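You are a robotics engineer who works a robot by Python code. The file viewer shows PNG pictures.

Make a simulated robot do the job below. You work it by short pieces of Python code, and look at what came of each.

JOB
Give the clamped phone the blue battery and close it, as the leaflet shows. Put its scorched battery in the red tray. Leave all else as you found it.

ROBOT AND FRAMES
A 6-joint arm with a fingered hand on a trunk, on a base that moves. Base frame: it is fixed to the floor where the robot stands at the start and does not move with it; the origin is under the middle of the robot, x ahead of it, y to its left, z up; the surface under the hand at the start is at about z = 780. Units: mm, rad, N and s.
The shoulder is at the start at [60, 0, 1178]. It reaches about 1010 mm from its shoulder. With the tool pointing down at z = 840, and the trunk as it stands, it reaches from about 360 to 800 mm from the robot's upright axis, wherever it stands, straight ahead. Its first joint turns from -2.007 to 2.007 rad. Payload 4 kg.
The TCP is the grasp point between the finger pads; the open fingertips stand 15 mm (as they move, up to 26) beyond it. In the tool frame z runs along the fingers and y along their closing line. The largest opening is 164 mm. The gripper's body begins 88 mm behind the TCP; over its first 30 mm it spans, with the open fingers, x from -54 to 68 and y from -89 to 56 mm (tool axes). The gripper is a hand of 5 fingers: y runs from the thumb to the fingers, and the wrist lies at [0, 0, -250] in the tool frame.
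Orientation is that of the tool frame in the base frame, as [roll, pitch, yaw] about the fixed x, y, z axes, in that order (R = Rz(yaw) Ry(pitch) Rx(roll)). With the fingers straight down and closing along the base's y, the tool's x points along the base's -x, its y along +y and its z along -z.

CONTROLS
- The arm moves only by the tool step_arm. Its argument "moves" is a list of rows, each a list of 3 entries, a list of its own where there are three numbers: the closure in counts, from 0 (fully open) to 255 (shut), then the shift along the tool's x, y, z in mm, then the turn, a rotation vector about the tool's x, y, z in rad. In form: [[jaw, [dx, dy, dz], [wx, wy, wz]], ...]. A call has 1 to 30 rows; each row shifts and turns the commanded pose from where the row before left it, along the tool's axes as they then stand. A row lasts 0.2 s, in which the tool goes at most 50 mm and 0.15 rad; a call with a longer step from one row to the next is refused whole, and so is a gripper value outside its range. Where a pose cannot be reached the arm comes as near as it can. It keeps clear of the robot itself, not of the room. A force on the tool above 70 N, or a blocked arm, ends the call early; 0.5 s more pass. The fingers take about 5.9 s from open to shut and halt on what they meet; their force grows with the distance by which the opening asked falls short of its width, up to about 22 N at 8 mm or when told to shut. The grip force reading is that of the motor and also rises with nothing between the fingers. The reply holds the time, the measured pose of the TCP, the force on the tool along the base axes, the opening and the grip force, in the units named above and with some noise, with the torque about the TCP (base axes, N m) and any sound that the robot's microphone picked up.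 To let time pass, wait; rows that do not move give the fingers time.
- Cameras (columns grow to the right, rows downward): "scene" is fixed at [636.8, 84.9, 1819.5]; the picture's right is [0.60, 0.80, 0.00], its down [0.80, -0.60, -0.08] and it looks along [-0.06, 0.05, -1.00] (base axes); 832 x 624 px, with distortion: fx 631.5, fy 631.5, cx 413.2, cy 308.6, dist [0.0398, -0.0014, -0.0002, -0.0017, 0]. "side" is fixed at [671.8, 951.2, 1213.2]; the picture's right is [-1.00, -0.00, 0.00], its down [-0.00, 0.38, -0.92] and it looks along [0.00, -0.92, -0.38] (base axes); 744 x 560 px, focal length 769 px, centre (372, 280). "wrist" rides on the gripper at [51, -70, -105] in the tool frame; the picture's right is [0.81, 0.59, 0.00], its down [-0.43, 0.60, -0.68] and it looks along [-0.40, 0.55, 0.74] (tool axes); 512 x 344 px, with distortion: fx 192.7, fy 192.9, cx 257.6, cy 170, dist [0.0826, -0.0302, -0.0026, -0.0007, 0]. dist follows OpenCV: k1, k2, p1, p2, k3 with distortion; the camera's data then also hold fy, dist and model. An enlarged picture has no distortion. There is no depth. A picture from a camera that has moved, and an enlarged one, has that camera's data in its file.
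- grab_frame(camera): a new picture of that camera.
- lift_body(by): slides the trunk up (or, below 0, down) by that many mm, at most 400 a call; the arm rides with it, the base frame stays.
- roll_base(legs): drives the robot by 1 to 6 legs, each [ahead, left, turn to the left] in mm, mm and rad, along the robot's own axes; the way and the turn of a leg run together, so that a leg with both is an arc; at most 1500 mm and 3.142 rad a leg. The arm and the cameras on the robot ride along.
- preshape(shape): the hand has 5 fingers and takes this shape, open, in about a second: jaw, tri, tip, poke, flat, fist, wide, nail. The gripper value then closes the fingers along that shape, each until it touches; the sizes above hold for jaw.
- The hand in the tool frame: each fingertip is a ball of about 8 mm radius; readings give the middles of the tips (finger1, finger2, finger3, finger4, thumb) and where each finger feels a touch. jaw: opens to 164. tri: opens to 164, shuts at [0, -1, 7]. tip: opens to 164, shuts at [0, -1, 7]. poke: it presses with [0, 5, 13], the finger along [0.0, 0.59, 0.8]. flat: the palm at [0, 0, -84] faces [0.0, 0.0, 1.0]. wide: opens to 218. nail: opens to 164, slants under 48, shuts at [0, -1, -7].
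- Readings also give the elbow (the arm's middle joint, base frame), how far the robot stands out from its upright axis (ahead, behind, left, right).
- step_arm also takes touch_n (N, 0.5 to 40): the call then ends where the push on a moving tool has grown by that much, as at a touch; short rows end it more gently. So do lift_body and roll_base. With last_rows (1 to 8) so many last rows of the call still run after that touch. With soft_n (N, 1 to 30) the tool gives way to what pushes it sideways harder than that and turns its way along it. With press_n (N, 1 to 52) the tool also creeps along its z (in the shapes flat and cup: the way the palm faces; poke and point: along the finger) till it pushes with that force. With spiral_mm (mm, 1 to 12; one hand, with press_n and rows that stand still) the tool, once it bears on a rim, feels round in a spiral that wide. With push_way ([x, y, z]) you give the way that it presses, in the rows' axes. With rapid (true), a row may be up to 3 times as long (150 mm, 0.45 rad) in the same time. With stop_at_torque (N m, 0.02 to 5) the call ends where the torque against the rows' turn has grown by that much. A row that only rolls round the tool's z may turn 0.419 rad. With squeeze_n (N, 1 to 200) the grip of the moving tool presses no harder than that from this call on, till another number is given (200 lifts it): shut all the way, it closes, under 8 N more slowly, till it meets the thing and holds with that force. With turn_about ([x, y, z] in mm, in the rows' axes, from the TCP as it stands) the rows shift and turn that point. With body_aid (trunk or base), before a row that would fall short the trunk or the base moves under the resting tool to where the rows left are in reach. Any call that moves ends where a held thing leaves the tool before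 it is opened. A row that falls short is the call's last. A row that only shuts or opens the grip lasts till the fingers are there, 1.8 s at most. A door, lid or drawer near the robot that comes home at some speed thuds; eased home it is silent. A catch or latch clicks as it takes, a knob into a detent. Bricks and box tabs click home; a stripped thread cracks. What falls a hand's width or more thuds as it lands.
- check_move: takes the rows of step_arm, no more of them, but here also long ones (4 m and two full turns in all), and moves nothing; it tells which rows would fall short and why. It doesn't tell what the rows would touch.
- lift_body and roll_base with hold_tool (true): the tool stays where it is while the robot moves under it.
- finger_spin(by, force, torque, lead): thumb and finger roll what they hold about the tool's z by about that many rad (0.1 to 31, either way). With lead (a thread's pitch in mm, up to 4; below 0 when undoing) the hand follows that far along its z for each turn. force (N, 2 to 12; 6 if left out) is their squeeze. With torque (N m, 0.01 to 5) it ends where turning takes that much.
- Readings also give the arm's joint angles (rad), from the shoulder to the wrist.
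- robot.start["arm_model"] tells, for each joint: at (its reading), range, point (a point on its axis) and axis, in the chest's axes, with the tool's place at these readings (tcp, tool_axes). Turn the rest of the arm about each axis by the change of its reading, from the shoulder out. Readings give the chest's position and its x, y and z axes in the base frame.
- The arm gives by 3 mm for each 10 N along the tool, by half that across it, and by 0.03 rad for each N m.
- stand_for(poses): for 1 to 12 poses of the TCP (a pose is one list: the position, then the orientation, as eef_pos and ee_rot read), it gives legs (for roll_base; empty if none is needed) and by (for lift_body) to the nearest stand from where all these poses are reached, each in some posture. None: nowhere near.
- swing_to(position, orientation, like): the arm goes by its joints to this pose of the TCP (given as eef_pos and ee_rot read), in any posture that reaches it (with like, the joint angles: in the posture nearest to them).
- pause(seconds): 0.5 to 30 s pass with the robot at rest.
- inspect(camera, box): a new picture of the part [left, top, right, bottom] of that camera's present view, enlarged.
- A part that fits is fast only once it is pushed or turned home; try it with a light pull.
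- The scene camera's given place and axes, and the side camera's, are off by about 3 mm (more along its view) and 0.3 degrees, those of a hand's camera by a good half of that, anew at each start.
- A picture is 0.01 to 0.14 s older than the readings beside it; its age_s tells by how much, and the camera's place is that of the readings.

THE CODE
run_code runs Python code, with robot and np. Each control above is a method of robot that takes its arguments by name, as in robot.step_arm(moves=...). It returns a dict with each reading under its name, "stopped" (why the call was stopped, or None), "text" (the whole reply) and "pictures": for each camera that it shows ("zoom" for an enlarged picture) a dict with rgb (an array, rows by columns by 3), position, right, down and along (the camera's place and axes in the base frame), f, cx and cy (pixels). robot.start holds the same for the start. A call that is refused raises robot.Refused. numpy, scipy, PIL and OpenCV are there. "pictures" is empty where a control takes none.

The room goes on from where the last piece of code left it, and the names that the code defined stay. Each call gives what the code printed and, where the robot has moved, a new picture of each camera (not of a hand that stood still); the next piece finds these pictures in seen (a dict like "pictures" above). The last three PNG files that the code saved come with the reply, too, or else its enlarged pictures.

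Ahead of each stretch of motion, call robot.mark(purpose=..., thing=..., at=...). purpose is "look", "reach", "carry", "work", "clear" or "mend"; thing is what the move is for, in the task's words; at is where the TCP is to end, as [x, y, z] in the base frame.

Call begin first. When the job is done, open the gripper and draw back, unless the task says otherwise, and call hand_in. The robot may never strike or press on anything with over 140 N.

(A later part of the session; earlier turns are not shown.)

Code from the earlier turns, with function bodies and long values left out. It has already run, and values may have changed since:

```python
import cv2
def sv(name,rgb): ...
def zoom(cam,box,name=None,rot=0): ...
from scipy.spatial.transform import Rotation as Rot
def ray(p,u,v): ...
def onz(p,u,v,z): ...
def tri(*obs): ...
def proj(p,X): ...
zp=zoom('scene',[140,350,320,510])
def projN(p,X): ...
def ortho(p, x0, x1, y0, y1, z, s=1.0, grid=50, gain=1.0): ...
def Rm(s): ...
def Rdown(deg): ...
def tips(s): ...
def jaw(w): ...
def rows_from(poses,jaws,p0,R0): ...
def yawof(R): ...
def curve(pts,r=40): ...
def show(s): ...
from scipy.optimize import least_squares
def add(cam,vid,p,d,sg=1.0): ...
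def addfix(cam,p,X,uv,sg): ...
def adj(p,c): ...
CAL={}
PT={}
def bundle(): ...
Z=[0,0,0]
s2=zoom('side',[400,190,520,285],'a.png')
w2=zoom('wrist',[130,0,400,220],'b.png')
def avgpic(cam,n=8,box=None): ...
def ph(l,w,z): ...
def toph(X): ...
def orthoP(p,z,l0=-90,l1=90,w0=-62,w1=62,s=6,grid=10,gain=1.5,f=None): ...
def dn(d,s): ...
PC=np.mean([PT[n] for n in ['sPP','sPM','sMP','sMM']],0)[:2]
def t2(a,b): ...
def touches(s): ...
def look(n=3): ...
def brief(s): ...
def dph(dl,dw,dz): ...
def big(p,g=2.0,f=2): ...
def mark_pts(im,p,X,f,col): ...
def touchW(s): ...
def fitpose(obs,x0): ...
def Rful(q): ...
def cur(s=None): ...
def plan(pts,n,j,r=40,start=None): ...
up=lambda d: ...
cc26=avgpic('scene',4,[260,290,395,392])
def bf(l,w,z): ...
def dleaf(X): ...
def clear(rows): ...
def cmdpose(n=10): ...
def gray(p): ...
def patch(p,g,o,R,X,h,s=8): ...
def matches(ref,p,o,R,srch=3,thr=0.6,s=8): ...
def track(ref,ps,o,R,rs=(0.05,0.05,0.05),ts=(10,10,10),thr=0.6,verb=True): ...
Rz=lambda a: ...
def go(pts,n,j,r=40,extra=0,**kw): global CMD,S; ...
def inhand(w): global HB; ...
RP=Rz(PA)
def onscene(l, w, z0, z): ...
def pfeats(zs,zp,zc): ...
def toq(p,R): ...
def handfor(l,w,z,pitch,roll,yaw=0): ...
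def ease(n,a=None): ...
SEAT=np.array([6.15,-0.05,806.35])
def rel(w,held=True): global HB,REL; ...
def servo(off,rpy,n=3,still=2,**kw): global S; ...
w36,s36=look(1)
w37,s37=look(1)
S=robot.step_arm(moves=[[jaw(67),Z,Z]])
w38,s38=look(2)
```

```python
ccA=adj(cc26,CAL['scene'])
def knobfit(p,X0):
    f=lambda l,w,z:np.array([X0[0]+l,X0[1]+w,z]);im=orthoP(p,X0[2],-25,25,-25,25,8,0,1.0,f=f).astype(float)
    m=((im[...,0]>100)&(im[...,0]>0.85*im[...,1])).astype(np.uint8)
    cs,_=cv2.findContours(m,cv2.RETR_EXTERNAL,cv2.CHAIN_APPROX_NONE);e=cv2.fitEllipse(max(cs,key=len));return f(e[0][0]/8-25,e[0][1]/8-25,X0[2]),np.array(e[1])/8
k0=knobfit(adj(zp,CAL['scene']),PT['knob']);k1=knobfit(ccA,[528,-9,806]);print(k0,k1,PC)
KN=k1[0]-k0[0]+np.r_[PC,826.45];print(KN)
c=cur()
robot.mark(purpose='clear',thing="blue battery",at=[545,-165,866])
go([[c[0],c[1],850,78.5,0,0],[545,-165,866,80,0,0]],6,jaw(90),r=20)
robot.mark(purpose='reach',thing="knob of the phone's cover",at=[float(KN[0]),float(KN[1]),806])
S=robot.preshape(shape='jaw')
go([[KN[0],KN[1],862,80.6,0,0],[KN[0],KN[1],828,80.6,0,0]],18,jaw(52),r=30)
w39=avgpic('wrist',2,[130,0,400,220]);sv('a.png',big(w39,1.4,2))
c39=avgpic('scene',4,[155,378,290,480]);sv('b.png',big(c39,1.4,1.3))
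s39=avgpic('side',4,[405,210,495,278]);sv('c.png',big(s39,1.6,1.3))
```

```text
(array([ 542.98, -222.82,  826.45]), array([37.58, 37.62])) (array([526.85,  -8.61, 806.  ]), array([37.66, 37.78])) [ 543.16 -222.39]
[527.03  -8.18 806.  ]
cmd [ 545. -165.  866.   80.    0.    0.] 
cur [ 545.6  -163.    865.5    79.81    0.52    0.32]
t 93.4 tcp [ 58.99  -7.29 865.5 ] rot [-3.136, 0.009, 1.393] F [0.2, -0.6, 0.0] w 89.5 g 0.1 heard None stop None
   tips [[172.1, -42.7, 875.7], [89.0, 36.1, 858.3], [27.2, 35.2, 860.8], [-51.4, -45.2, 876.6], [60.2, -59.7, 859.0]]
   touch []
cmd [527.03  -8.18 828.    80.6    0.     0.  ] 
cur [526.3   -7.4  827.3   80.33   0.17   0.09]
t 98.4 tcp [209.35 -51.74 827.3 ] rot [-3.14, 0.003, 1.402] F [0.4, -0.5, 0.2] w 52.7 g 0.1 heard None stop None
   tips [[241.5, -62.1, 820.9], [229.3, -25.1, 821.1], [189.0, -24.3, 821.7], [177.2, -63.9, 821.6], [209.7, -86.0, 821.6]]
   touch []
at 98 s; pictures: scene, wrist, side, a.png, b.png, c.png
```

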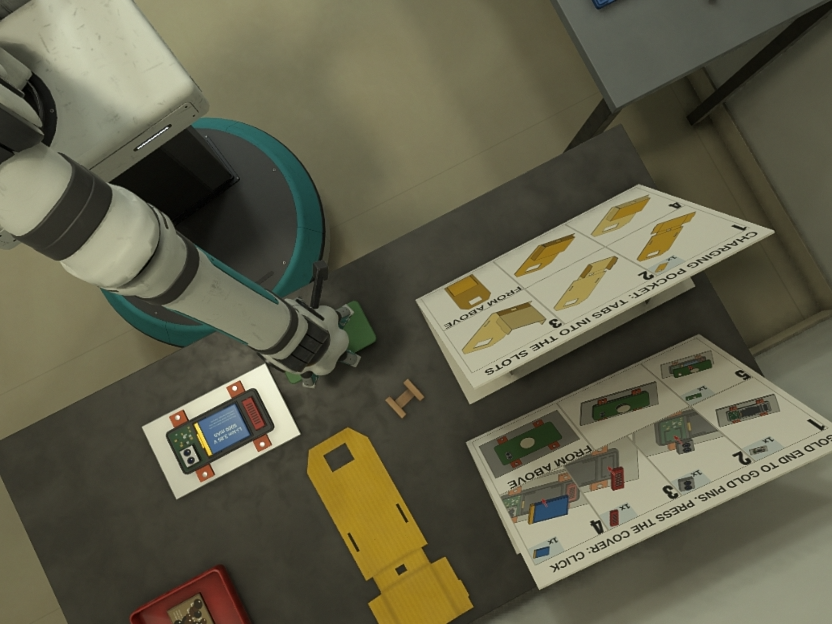

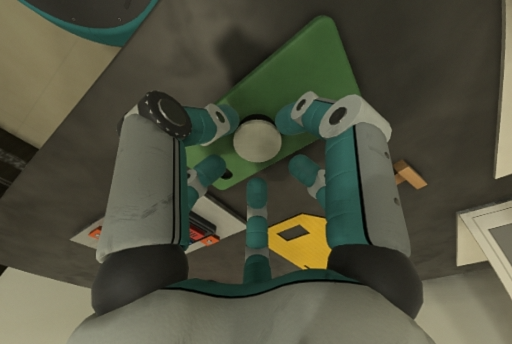

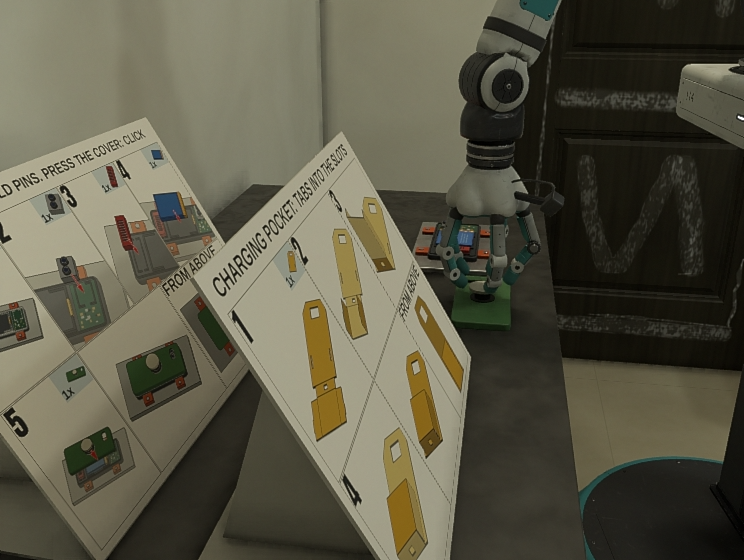

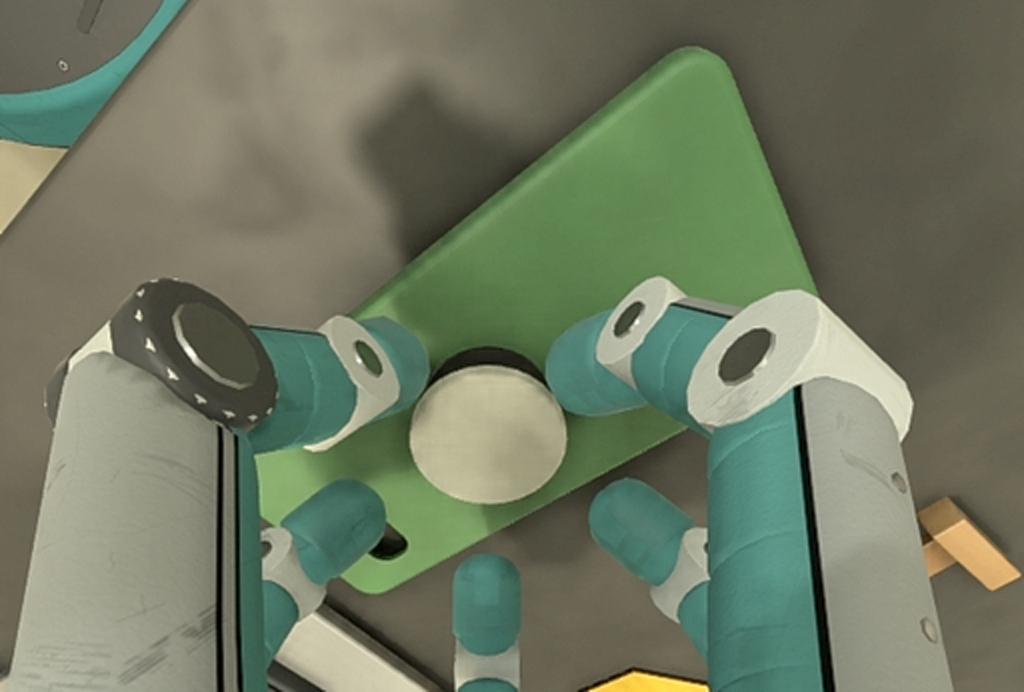

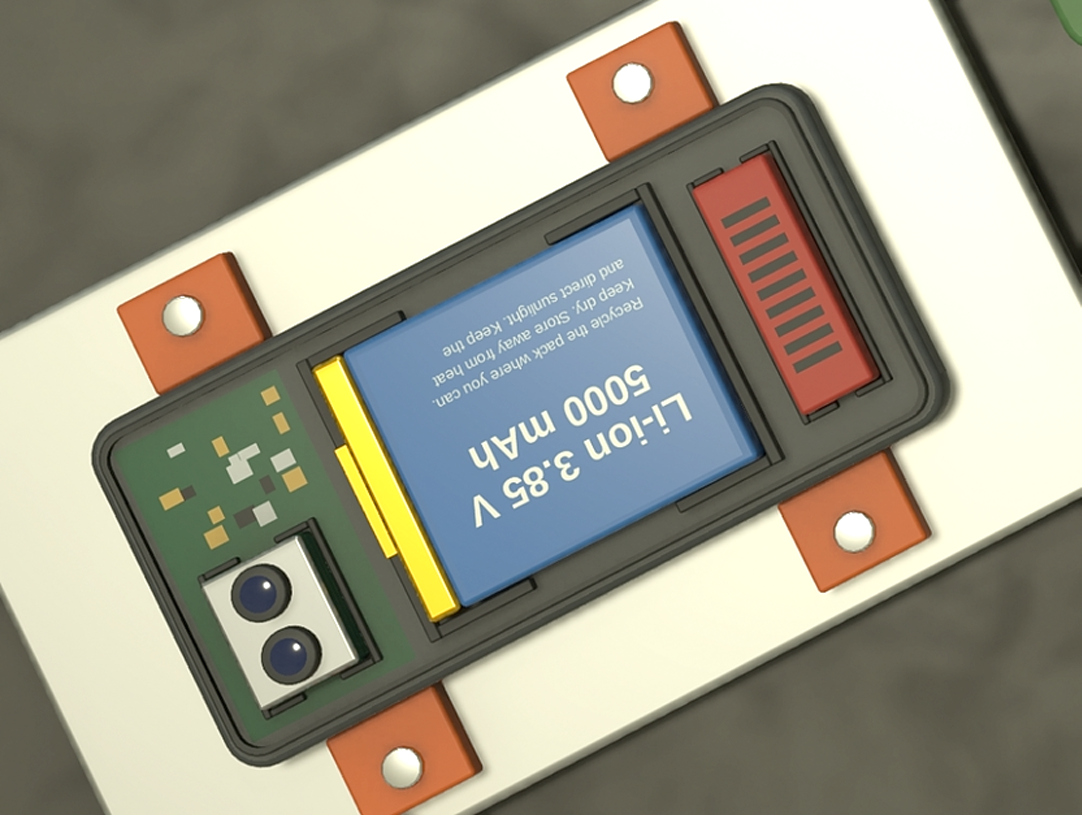

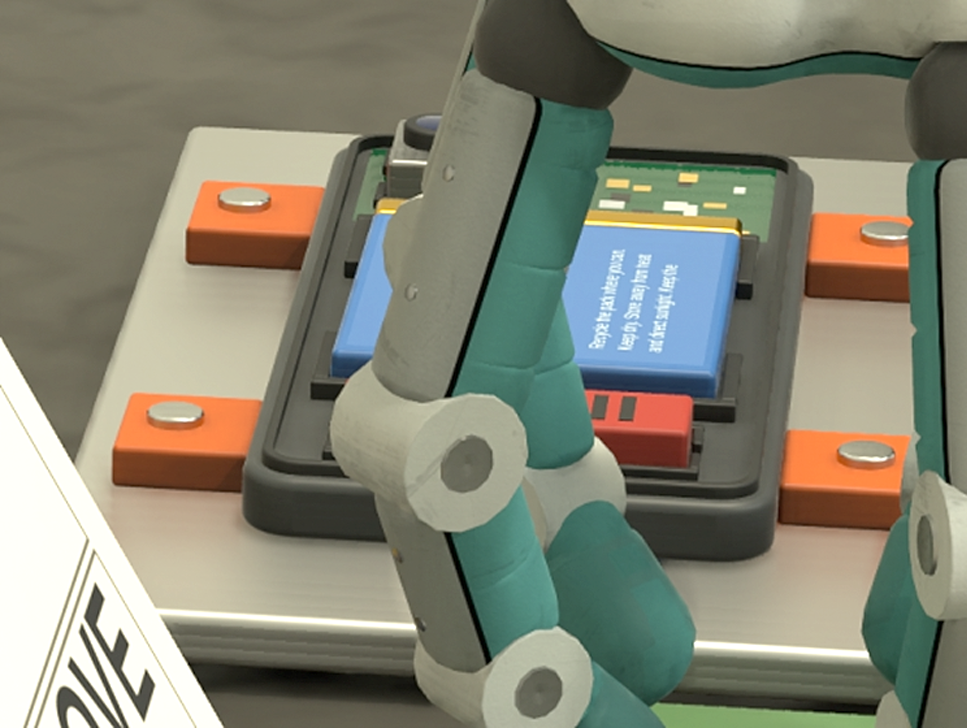

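```python
print(onz(adj(w39,CAL['wrist']),488/2,437/2,806))
go([[KN[0],KN[1],805.9,80.6,0,0]],5,jaw(50))
S=robot.step_arm(moves=[[255,Z,Z]]*2,squeeze_n=20);brief(S)
w40=avgpic('wrist',2,[130,0,400,220])
if 27<S['gripper_width']<34:
    robot.mark(purpose='carry',thing="phone's cover",at=[float(PC[0]),float(PC[1]),826])
    go([[KN[0],KN[1],862,80.6,0,0],[PC[0],PC[1],862,80.6,0,0],[PC[0],PC[1],841,80.6,0,0]],13,255,r=25,extra=1)
w41=avgpic('wrist',4,[130,0,400,220]);sv('a.png',big(w41,1.4,2));sv('b.png',big(w2,1.4,2))
s41=avgpic('side',4,[400,190,520,285]);sv('c.png',big(s41,1.6,1.3))
```

```text
[526.09  -7.36 806.  ]
cmd [527.03  -8.18 805.9   80.6    0.     0.  ] 
cur [527.2   -7.4  806.9   80.67   0.29   0.15]
t 99.8 tcp [209.5  -50.86 806.9 ] rot [-3.139, 0.005, 1.408] F [-0.6, 0.0, 0.6] w 50.2 g 0.1 heard None stop None
   tips [[239.6, -60.8, 801.3], [228.6, -23.9, 799.2], [189.1, -23.5, 799.7], [178.6, -60.8, 800.8], [208.8, -83.6, 800.9]]
   touch [None, [230.8, -25.6, 789.9], None, None, None]
t 101.5 tcp [209.48 -50.96 806.8 ] rot [-3.139, 0.005, 1.408] F [0.28, 0.08, -0.14] w 32.3 g 19.3 heard None stop None
   tips [[229.4, -57.6, 801.9], [221.6, -33.8, 801.6], [195.8, -33.6, 802.4], [188.8, -57.1, 801.8], [209.6, -72.1, 801.4]]
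   touch [[227.9, -57.2, 805.2], [220.9, -35.1, 800.1], [198.8, -35.5, 800.6], [192.3, -55.2, 804.8], [209.5, -71.0, 800.4]]
cmd [ 543.16 -222.39  841.     80.6     0.      0.  ] 
cur [ 541.2  -221.4   842.2    79.76   -0.06   -0.15]
t 104.6 tcp [  0.66  -2.09 842.2 ] rot [3.139, -0.001, 1.392] F [-0.1, -0.7, -1.3] w 32.3 g 20.2 heard None stop None
   tips [[20.7, -7.9, 837.2], [12.6, 15.1, 837.4], [-13.3, 15.0, 837.8], [-19.8, -8.6, 837.1], [1.2, -23.2, 836.6]]
   touch [[19.3, -8.2, 840.9], [12.8, 13.1, 836.6], [-11.2, 13.7, 836.1], [-17.2, -8.2, 838.0], [1.0, -21.9, 836.2]]
at 105 s; pictures: scene, wrist, side, a.png, b.png, c.png
```

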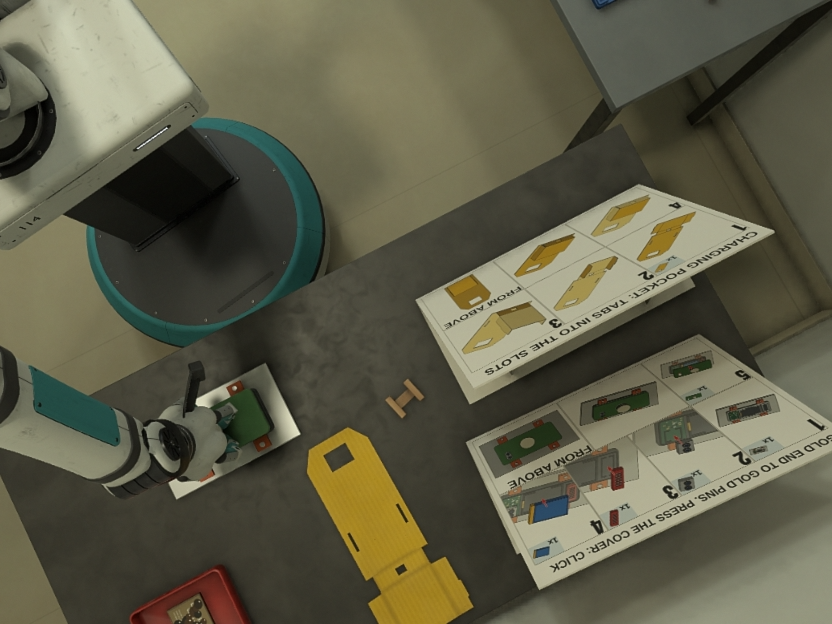

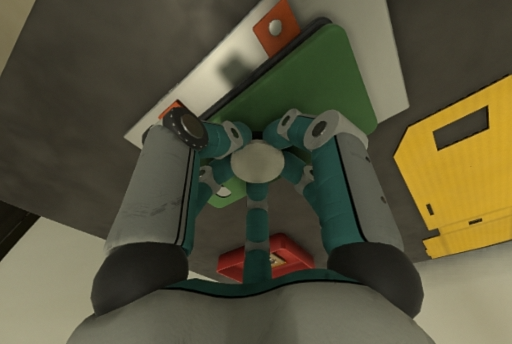

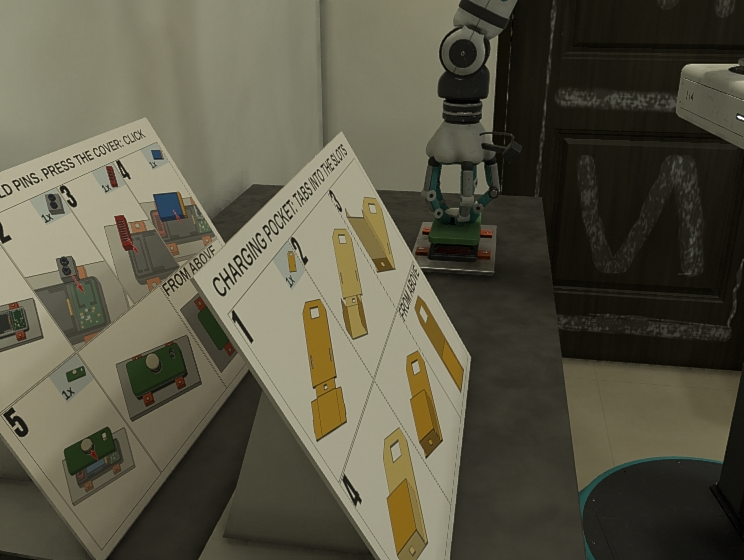

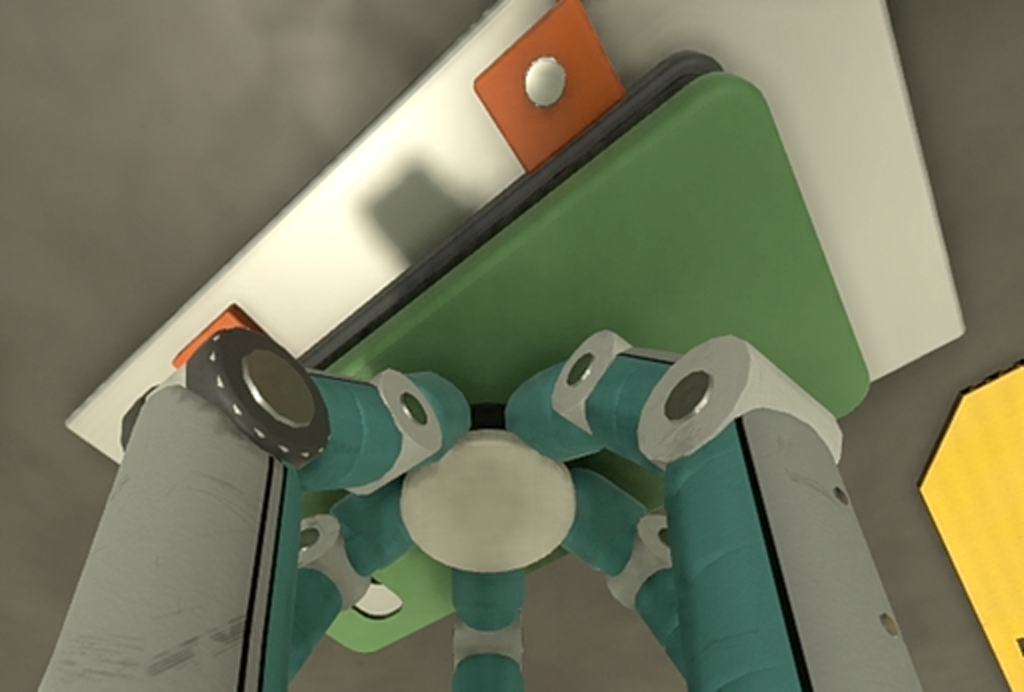

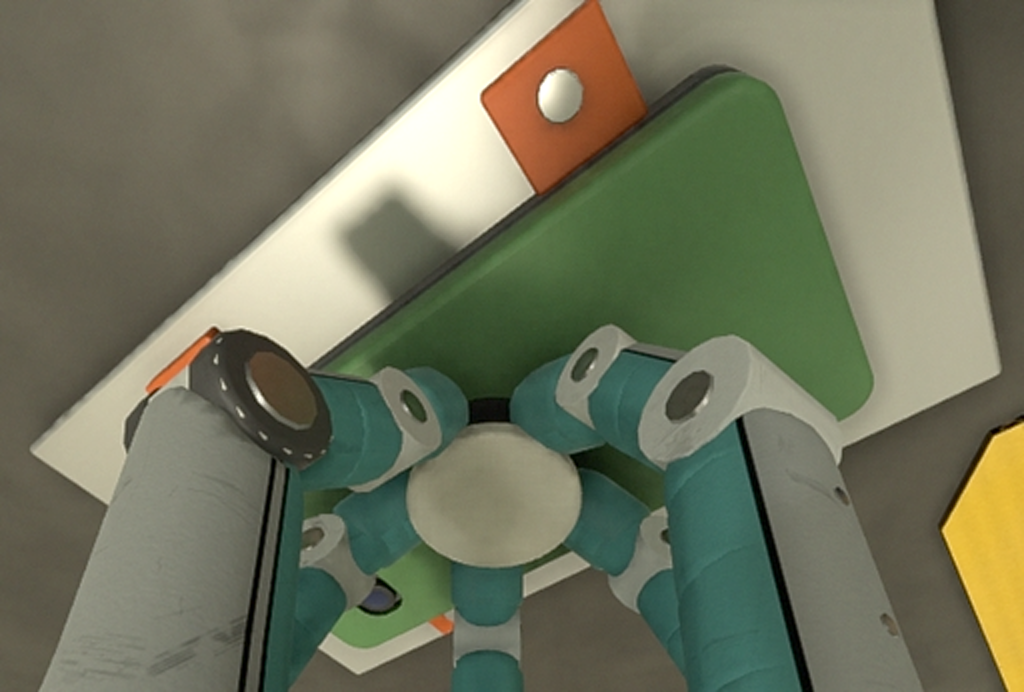

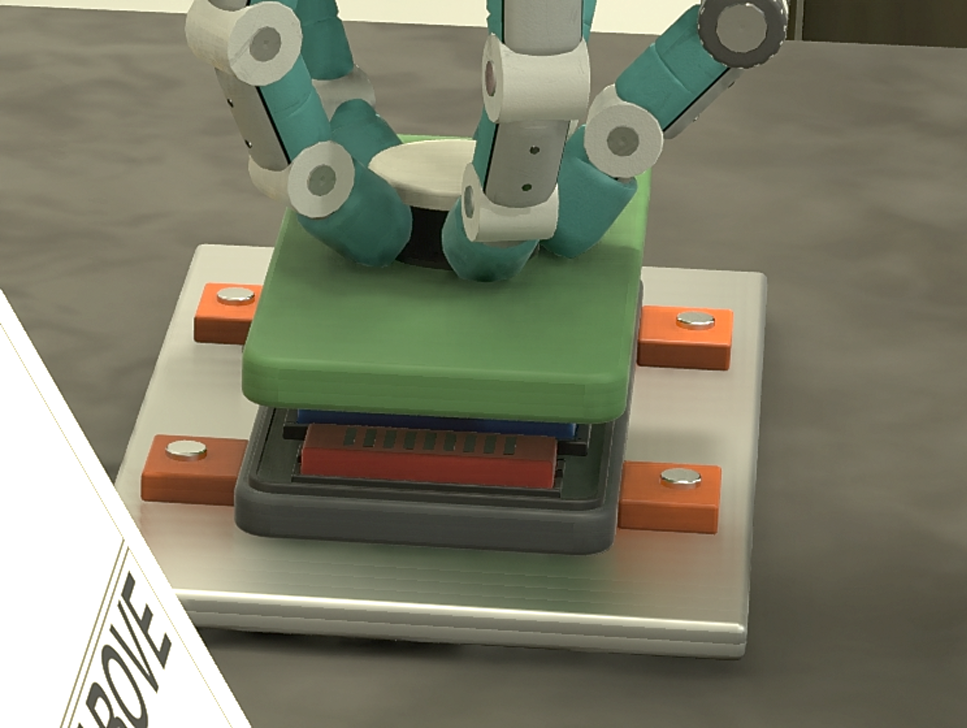

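```python
from scipy.ndimage import map_coordinates,gaussian_filter1d
def chan(p,k):
    im=cv2.GaussianBlur(np.asarray(p['rgb']).astype(np.float32),(0,0),0.8);R,G,B=im[...,0],im[...,1],im[...,2]
    return dict(g=G-0.5*(R+B)-0.3*np.maximum(R-G,0)*0,o=R-G,v=(R+G+B)/3,r=R)[k]
def edge(ch,uv,n,L,sign=0):
    t=np.arange(-L,L+1e-6,0.25);tn=np.array([-n[1],n[0]])
    pr=np.mean([map_coordinates(ch,[uv[1]+t*n[1]+k*tn[1],uv[0]+t*n[0]+k*tn[0]],order=1,mode='nearest') for k in (-2,-1,0,1,2)],0)
    g=gaussian_filter1d(pr,3,order=1);a=np.abs(g) if sign==0 else g*sign;i=int(np.argmax(a[1:-1]))+1
    d=0.5*(a[i-1]-a[i+1])/(a[i-1]-2*a[i]+a[i+1]-1e-9);return uv+n*(t[i]+0.25*np.clip(d,-1,1)),np.sign(g[i]),abs(g[i])
def mkedges(p,segs,sc):
    E=[];chs={k:chan(p,k) for k in 'govr'}
    for a,b,z,k,m in segs:
        a=np.array(a,float)/sc;b=np.array(b,float)/sc;d=(b-a)/np.linalg.norm(b-a);n=np.array([-d[1],d[0]])
        for f in (np.arange(m)+.5)/m:
            uv,sg,st=edge(chs[k],a+(b-a)*f,n,4)
            X=onz(p,*uv,z);T=onz(p,*(uv+d),z)-X;E.append((X,T/np.linalg.norm(T),k,sg,st))
    return E
w2A=adj(w2,CAL['wrist']+CAL['V'][2]);s2A=adj(s2,CAL['side'])
ECW=mkedges(w2A,[((335,361),(700,81),800.5,'g',14),((782,115),(868,362),809,'g',10),((866,404),(846,418),809,'g',2),((335,636),(348,644),809,'g',1),((382,642),(422,623),809,'g',3),((470,563),(520,564),826,'r',1),((408,485),(409,505),825.5,'r',1),((581,485),(580,510),825.5,'r',1),((480,423),(505,423),823.5,'r',1)],2)
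EFW=mkedges(w2A,[((940,30),(997,355),790,'v',8),((990,376),(852,441),790,'v',6),((40,457),(100,499),790,'v',3),((326,651),(352,669),790,'v',2),((366,670),(445,634),790,'v',3),((530,595),(580,571),790,'v',2),((486,107),(533,185),797,'o',5),((492,87),(570,21),797,'o',5),((607,25),(642,105),797,'o',5),((155,381),(207,335),797,'o',3),((60,420),(480,32),789.5,'v',10)],2)
ECS=mkedges(s2A,[((205,379),(455,393),800.3,'g',10),((184,330),(207,235),809,'g',5),((480,345),(492,235),801,'g',5),((308,164),(365,167),809.5,'g',2)],1)
def coverpose(w,s,x0,dbg=False):
    wA=adj(w,CAL['wrist']);sA=adj(s,CAL['side']);x=np.r_[x0,np.zeros(6)];c0=np.r_[PC,800.5]
    cw={k:chan(w,k) for k in 'govr'};cs={k:chan(s,k) for k in 'govr'}
    def tf(x,X): return c0+RP@(x[:3]+Rot.from_euler('xyz',x[3:6]).as_matrix()@(RP.T@(X-c0)))
    sets=[(ECW,1,1),(EFW,0,1),(ECS,1,0)]
    def pr(x,X,mv,isw): return projN(adj(wA,x[6:]) if isw else sA,np.array([tf(x,Y) for Y in X]) if mv else X)
    for L in (14,6,3):
        D=[]
        for E,mv,isw in sets:
            X=np.array([e[0] for e in E]);u=pr(x,X,mv,isw);u2=pr(x,X+np.array([e[1] for e in E]),mv,isw);d=u2-u;d/=np.linalg.norm(d,axis=1)[:,None];n=np.c_[-d[:,1],d[:,0]]
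            m=[edge((cw if isw else cs)[e[2]],u[i],n[i],L,e[3]) for i,e in enumerate(E)]
            ok=np.array([mm[2]>0.4*e[4] for mm,e in zip(m,E)]);D.append((X[ok],mv,isw,np.array([mm[0] for mm in m])[ok],n[ok]))
        res=lambda x:np.concatenate([np.sum((pr(x,X,mv,isw)-uv)*n,1)/(0.3 if isw else 0.6) for X,mv,isw,uv,n in D]+[x[6:9]/2,x[9:]/0.006])
        sl=least_squares(res,x,loss='soft_l1',x_scale=[1,1,1,.01,.01,.01]*2);x=sl.x
    print('cover off (l,w,z)',x[:3]*[1,-1,1],'rpy',np.degrees(x[3:6]),'n',[len(d[0]) for d in D],'med res',round(float(np.median(np.abs(sl.fun))),2),'cam',x[6:9])
    print('  sd',np.sqrt(np.diag(np.linalg.inv(sl.jac.T@sl.jac)))[:6]*[1,1,1,57,57,57])
    if dbg:
        a=big(w,1.4,2);b=big(s,1.6,1.3)
        for X,mv,isw,uv,n in D:
            for u,v in pr(x,X,mv,isw): cv2.circle(a if isw else b,(int((u+.5)*(2 if isw else 1.3)),int((v+.5)*(2 if isw else 1.3))),2,(255,0,255),-1)
        sv('a.png',a);sv('b.png',b)
    return x[:6]
xc=coverpose(w41,s41,np.array([0,1.5,16,0,0,-0.01]),True)
```

```text
cover off (l,w,z) [-1.13 -0.5  17.89] rpy [-0.1   0.01  0.04] n [34, 45, 22] med res 0.52 cam [-0.11  0.61 -1.91]
  sd [0.06 0.06 0.08 0.15 0.05 0.06]
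at 105 s; pictures: a.png, b.png
```

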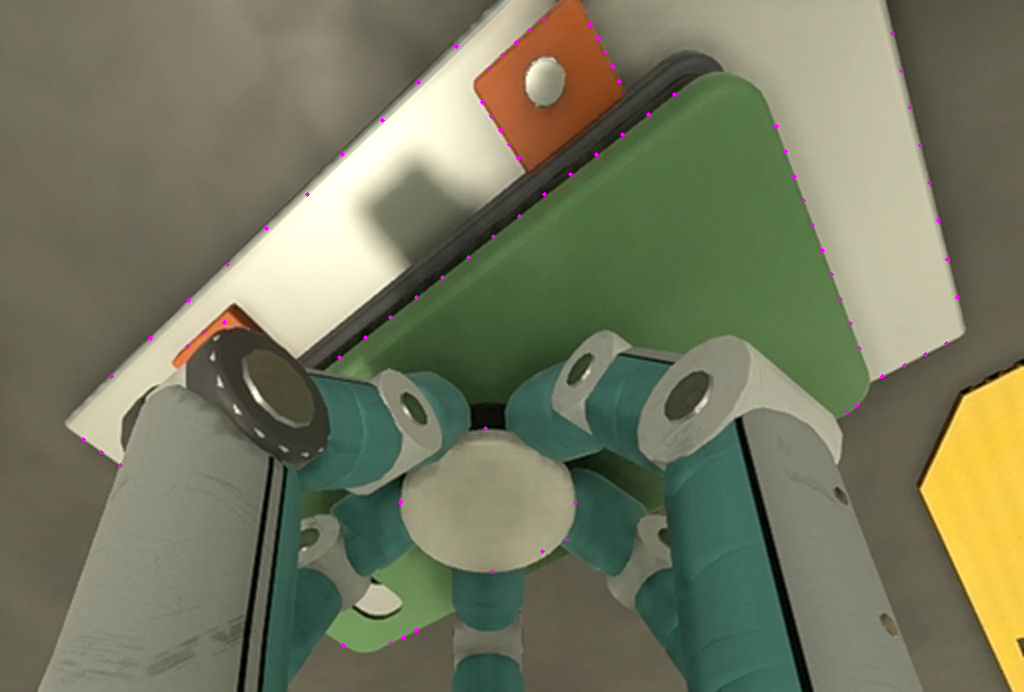

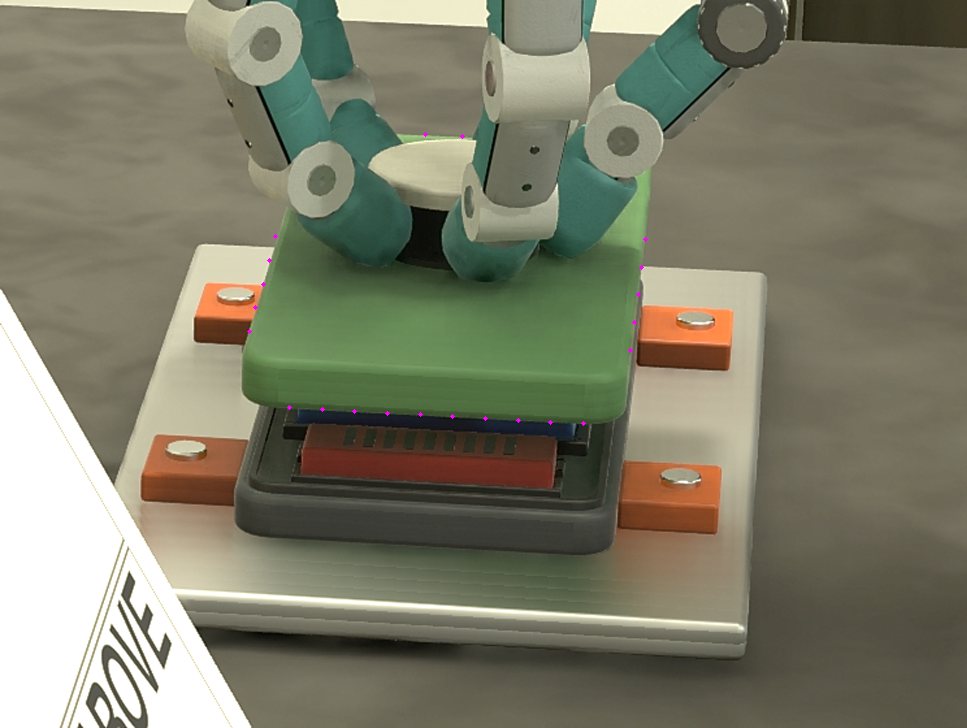

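```python
def cmove(xc,z,n,still=2,g=1.0,**kw):
    global S
    d=Rm(S).T@RP@np.array([-g*xc[0],-g*xc[1],z-xc[2]]);w=-g*Rm(S).T@RP@xc[3:]
    S=robot.step_arm(moves=[[255,[float(x) for x in d/n],[float(x) for x in w/n]]]*n+[[255,Z,Z]]*still,**kw);brief(S)
def cmeas(z,dbg=True):
    w=avgpic('wrist',3,[130,0,400,220]);s=avgpic('side',3,[400,190,520,285]);return coverpose(w,s,np.array([0,0,z,0,0,0.]),dbg)
cmove(xc,4.5,4)
xc=cmeas(4.5)
```

```text
t 105.9 tcp [  0.09  -3.11 828.8 ] rot [3.138, -0.001, 1.392] F [0.51, -0.26, -0.45] w 32.3 g 20.2 heard None stop None
   tips [[20.1, -8.9, 823.8], [12.0, 14.1, 824.0], [-13.9, 14.0, 824.4], [-20.4, -9.6, 823.7], [-0.1, -23.6, 823.0]]
   touch [[18.9, -7.9, 827.8], [11.9, 11.9, 823.6], [-11.4, 13.0, 823.2], [-17.9, -9.0, 824.8], [-0.1, -23.4, 821.3]]
cover off (l,w,z) [-0.55 -1.33  3.9 ] rpy [0.02 0.05 0.02] n [34, 49, 22] med res 0.27 cam [-0.74  0.64 -1.51]
  sd [0.04 0.05 0.06 0.12 0.05 0.06]
at 106 s; pictures: scene, wrist, side, a.png, b.png
```

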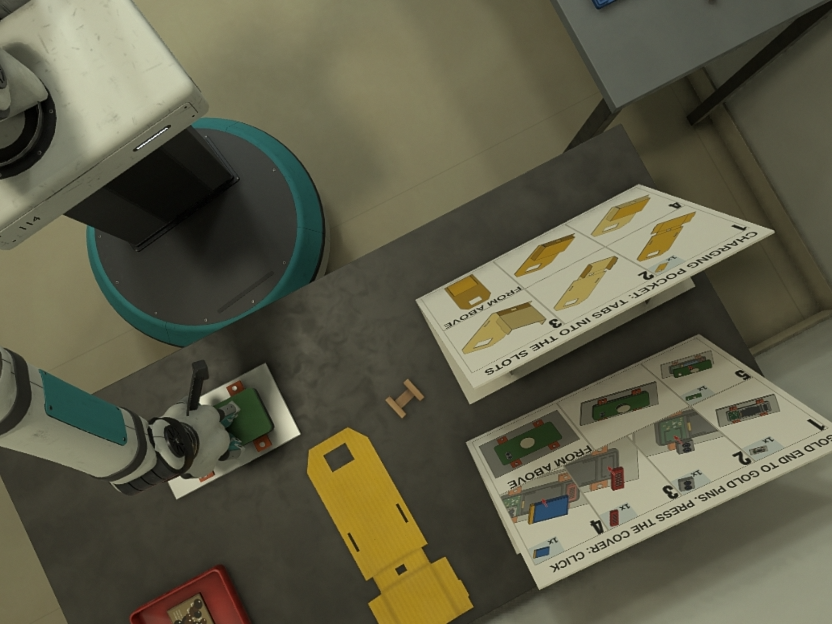

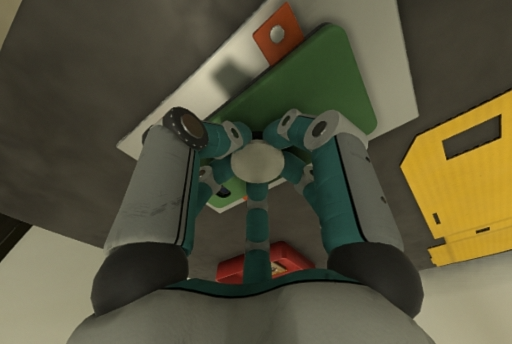

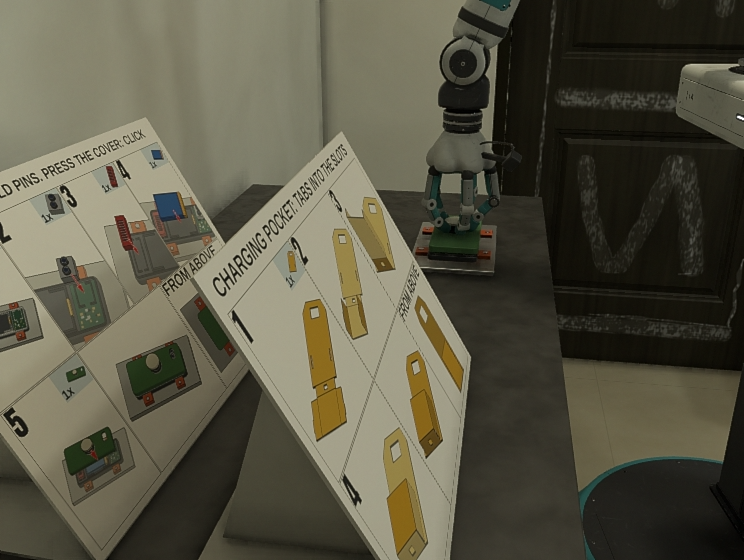

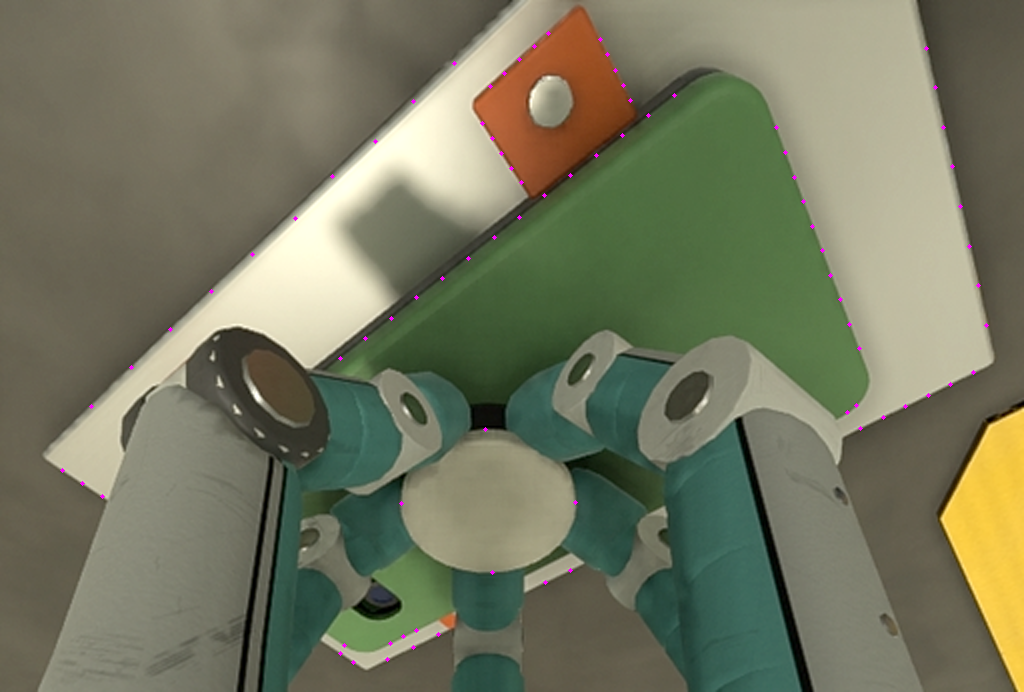

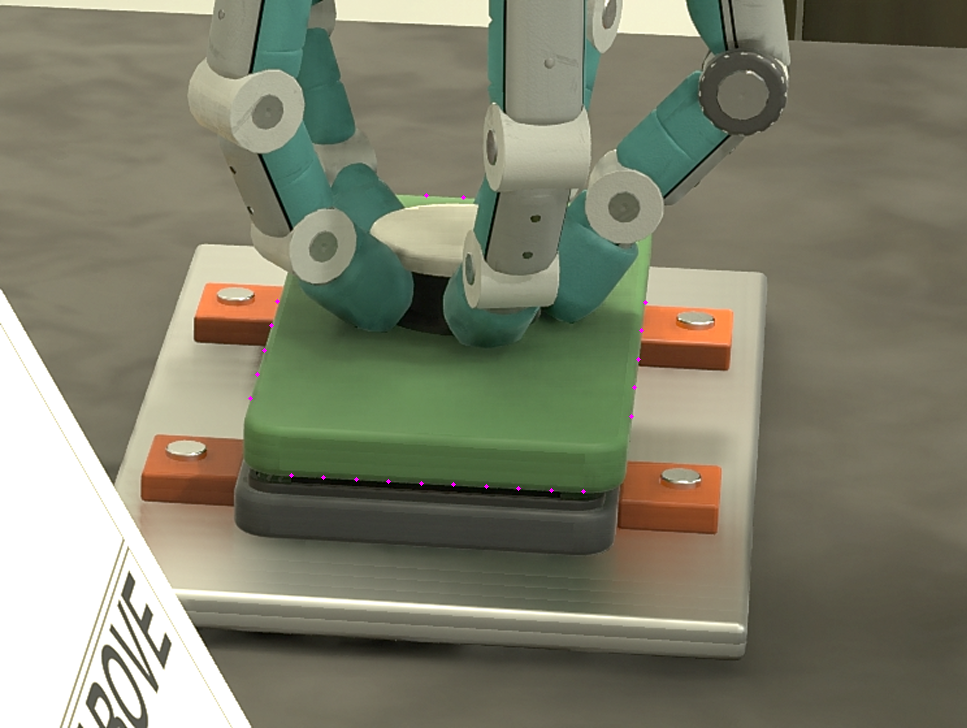

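```python
cmove(xc,2.8,2)
xc=cmeas(3)
```

```text
t 106.8 tcp [  1.2   -2.49 828.1 ] rot [3.139, -0.001, 1.392] F [-0.34, 0.07, -0.43] w 32.3 g 20.4 heard None stop None
   tips [[21.2, -8.3, 823.1], [13.2, 14.7, 823.3], [-12.7, 14.6, 823.7], [-19.3, -9.0, 823.0], [1.0, -23.0, 822.3]]
   touch [[19.2, -7.4, 827.4], [12.8, 12.1, 822.3], [-11.3, 13.2, 821.7], [-17.3, -8.5, 823.6], [1.3, -23.0, 821.5]]
cover off (l,w,z) [-0.01  0.43  3.11] rpy [-0.07  0.03  0.  ] n [34, 52, 22] med res 0.22 cam [-0.36  0.04 -2.04]
  sd [0.04 0.05 0.06 0.12 0.05 0.06]
at 107 s; pictures: scene, wrist, side, a.png, b.png
```

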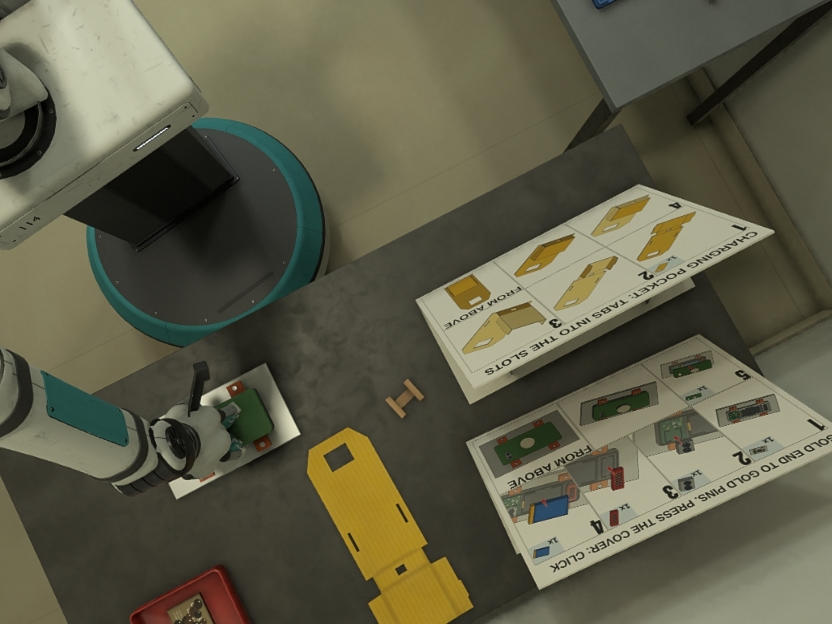

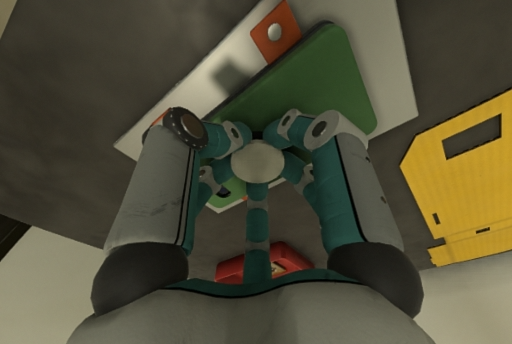

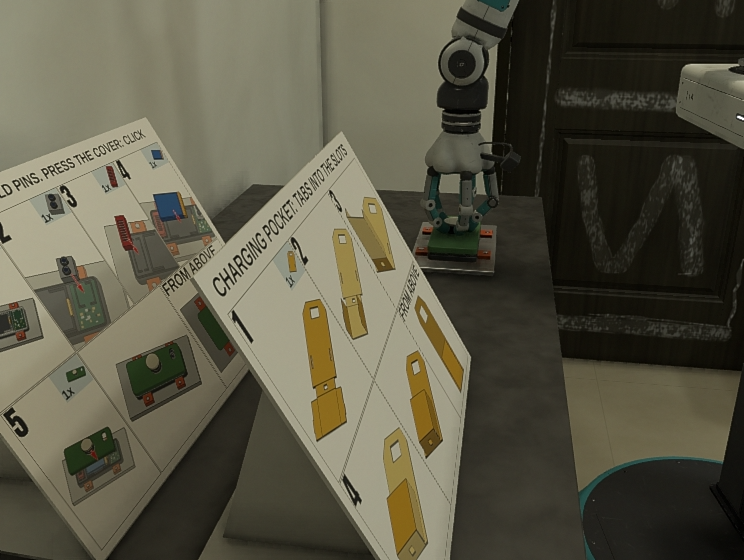

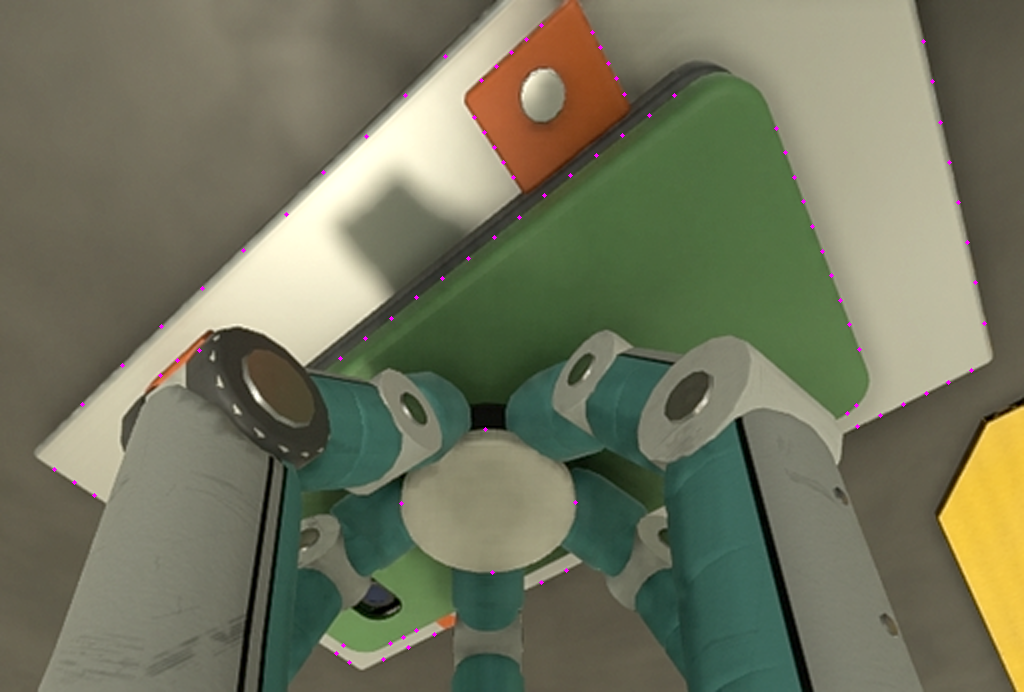

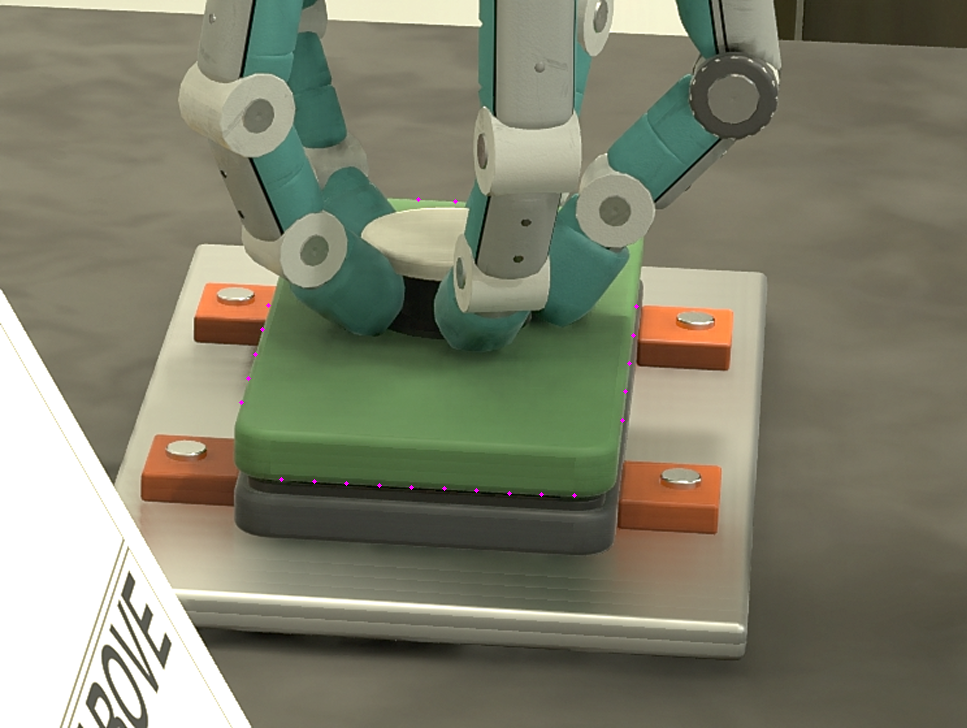

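```python
robot.mark(purpose='work',thing="phone's cover",at=[float(PC[0]),float(PC[1]),824])
cmove(xc,-0.8,3,g=0.6);print(S['text'].splitlines()[-2:])
xc=cmeas(1)
```

```text
t 107.9 tcp [  1.48  -2.63 825.4 ] rot [3.139, 0.001, 1.392] F [-0.44, 0.85, 2.66] w 31.9 g 20.1 heard snap stop None
   tips [[21.5, -8.4, 820.4], [13.4, 14.6, 820.5], [-12.5, 14.5, 821.1], [-19.0, -9.1, 820.3], [1.3, -23.1, 819.6]]
   touch [[20.1, -7.3, 826.0], [12.9, 13.1, 819.2], [-10.6, 13.2, 819.0], [-16.5, -9.0, 821.5], [2.1, -22.4, 818.0]]
['chest axes: [[1.0, 0.0018, -0.0014], [-0.0018, 1.0, -0.0006], [0.0014, 0.0006, 1.0]]', 'heard: snap']
cover off (l,w,z) [-0.04 -0.03 -0.03] rpy [ 0.04 -0.02 -0.08] n [34, 51, 22] med res 0.21 cam [ 0.22  0.71 -2.01]
  sd [0.04 0.05 0.06 0.12 0.04 0.05]
at 108 s; pictures: scene, wrist, side, a.png, b.png
```

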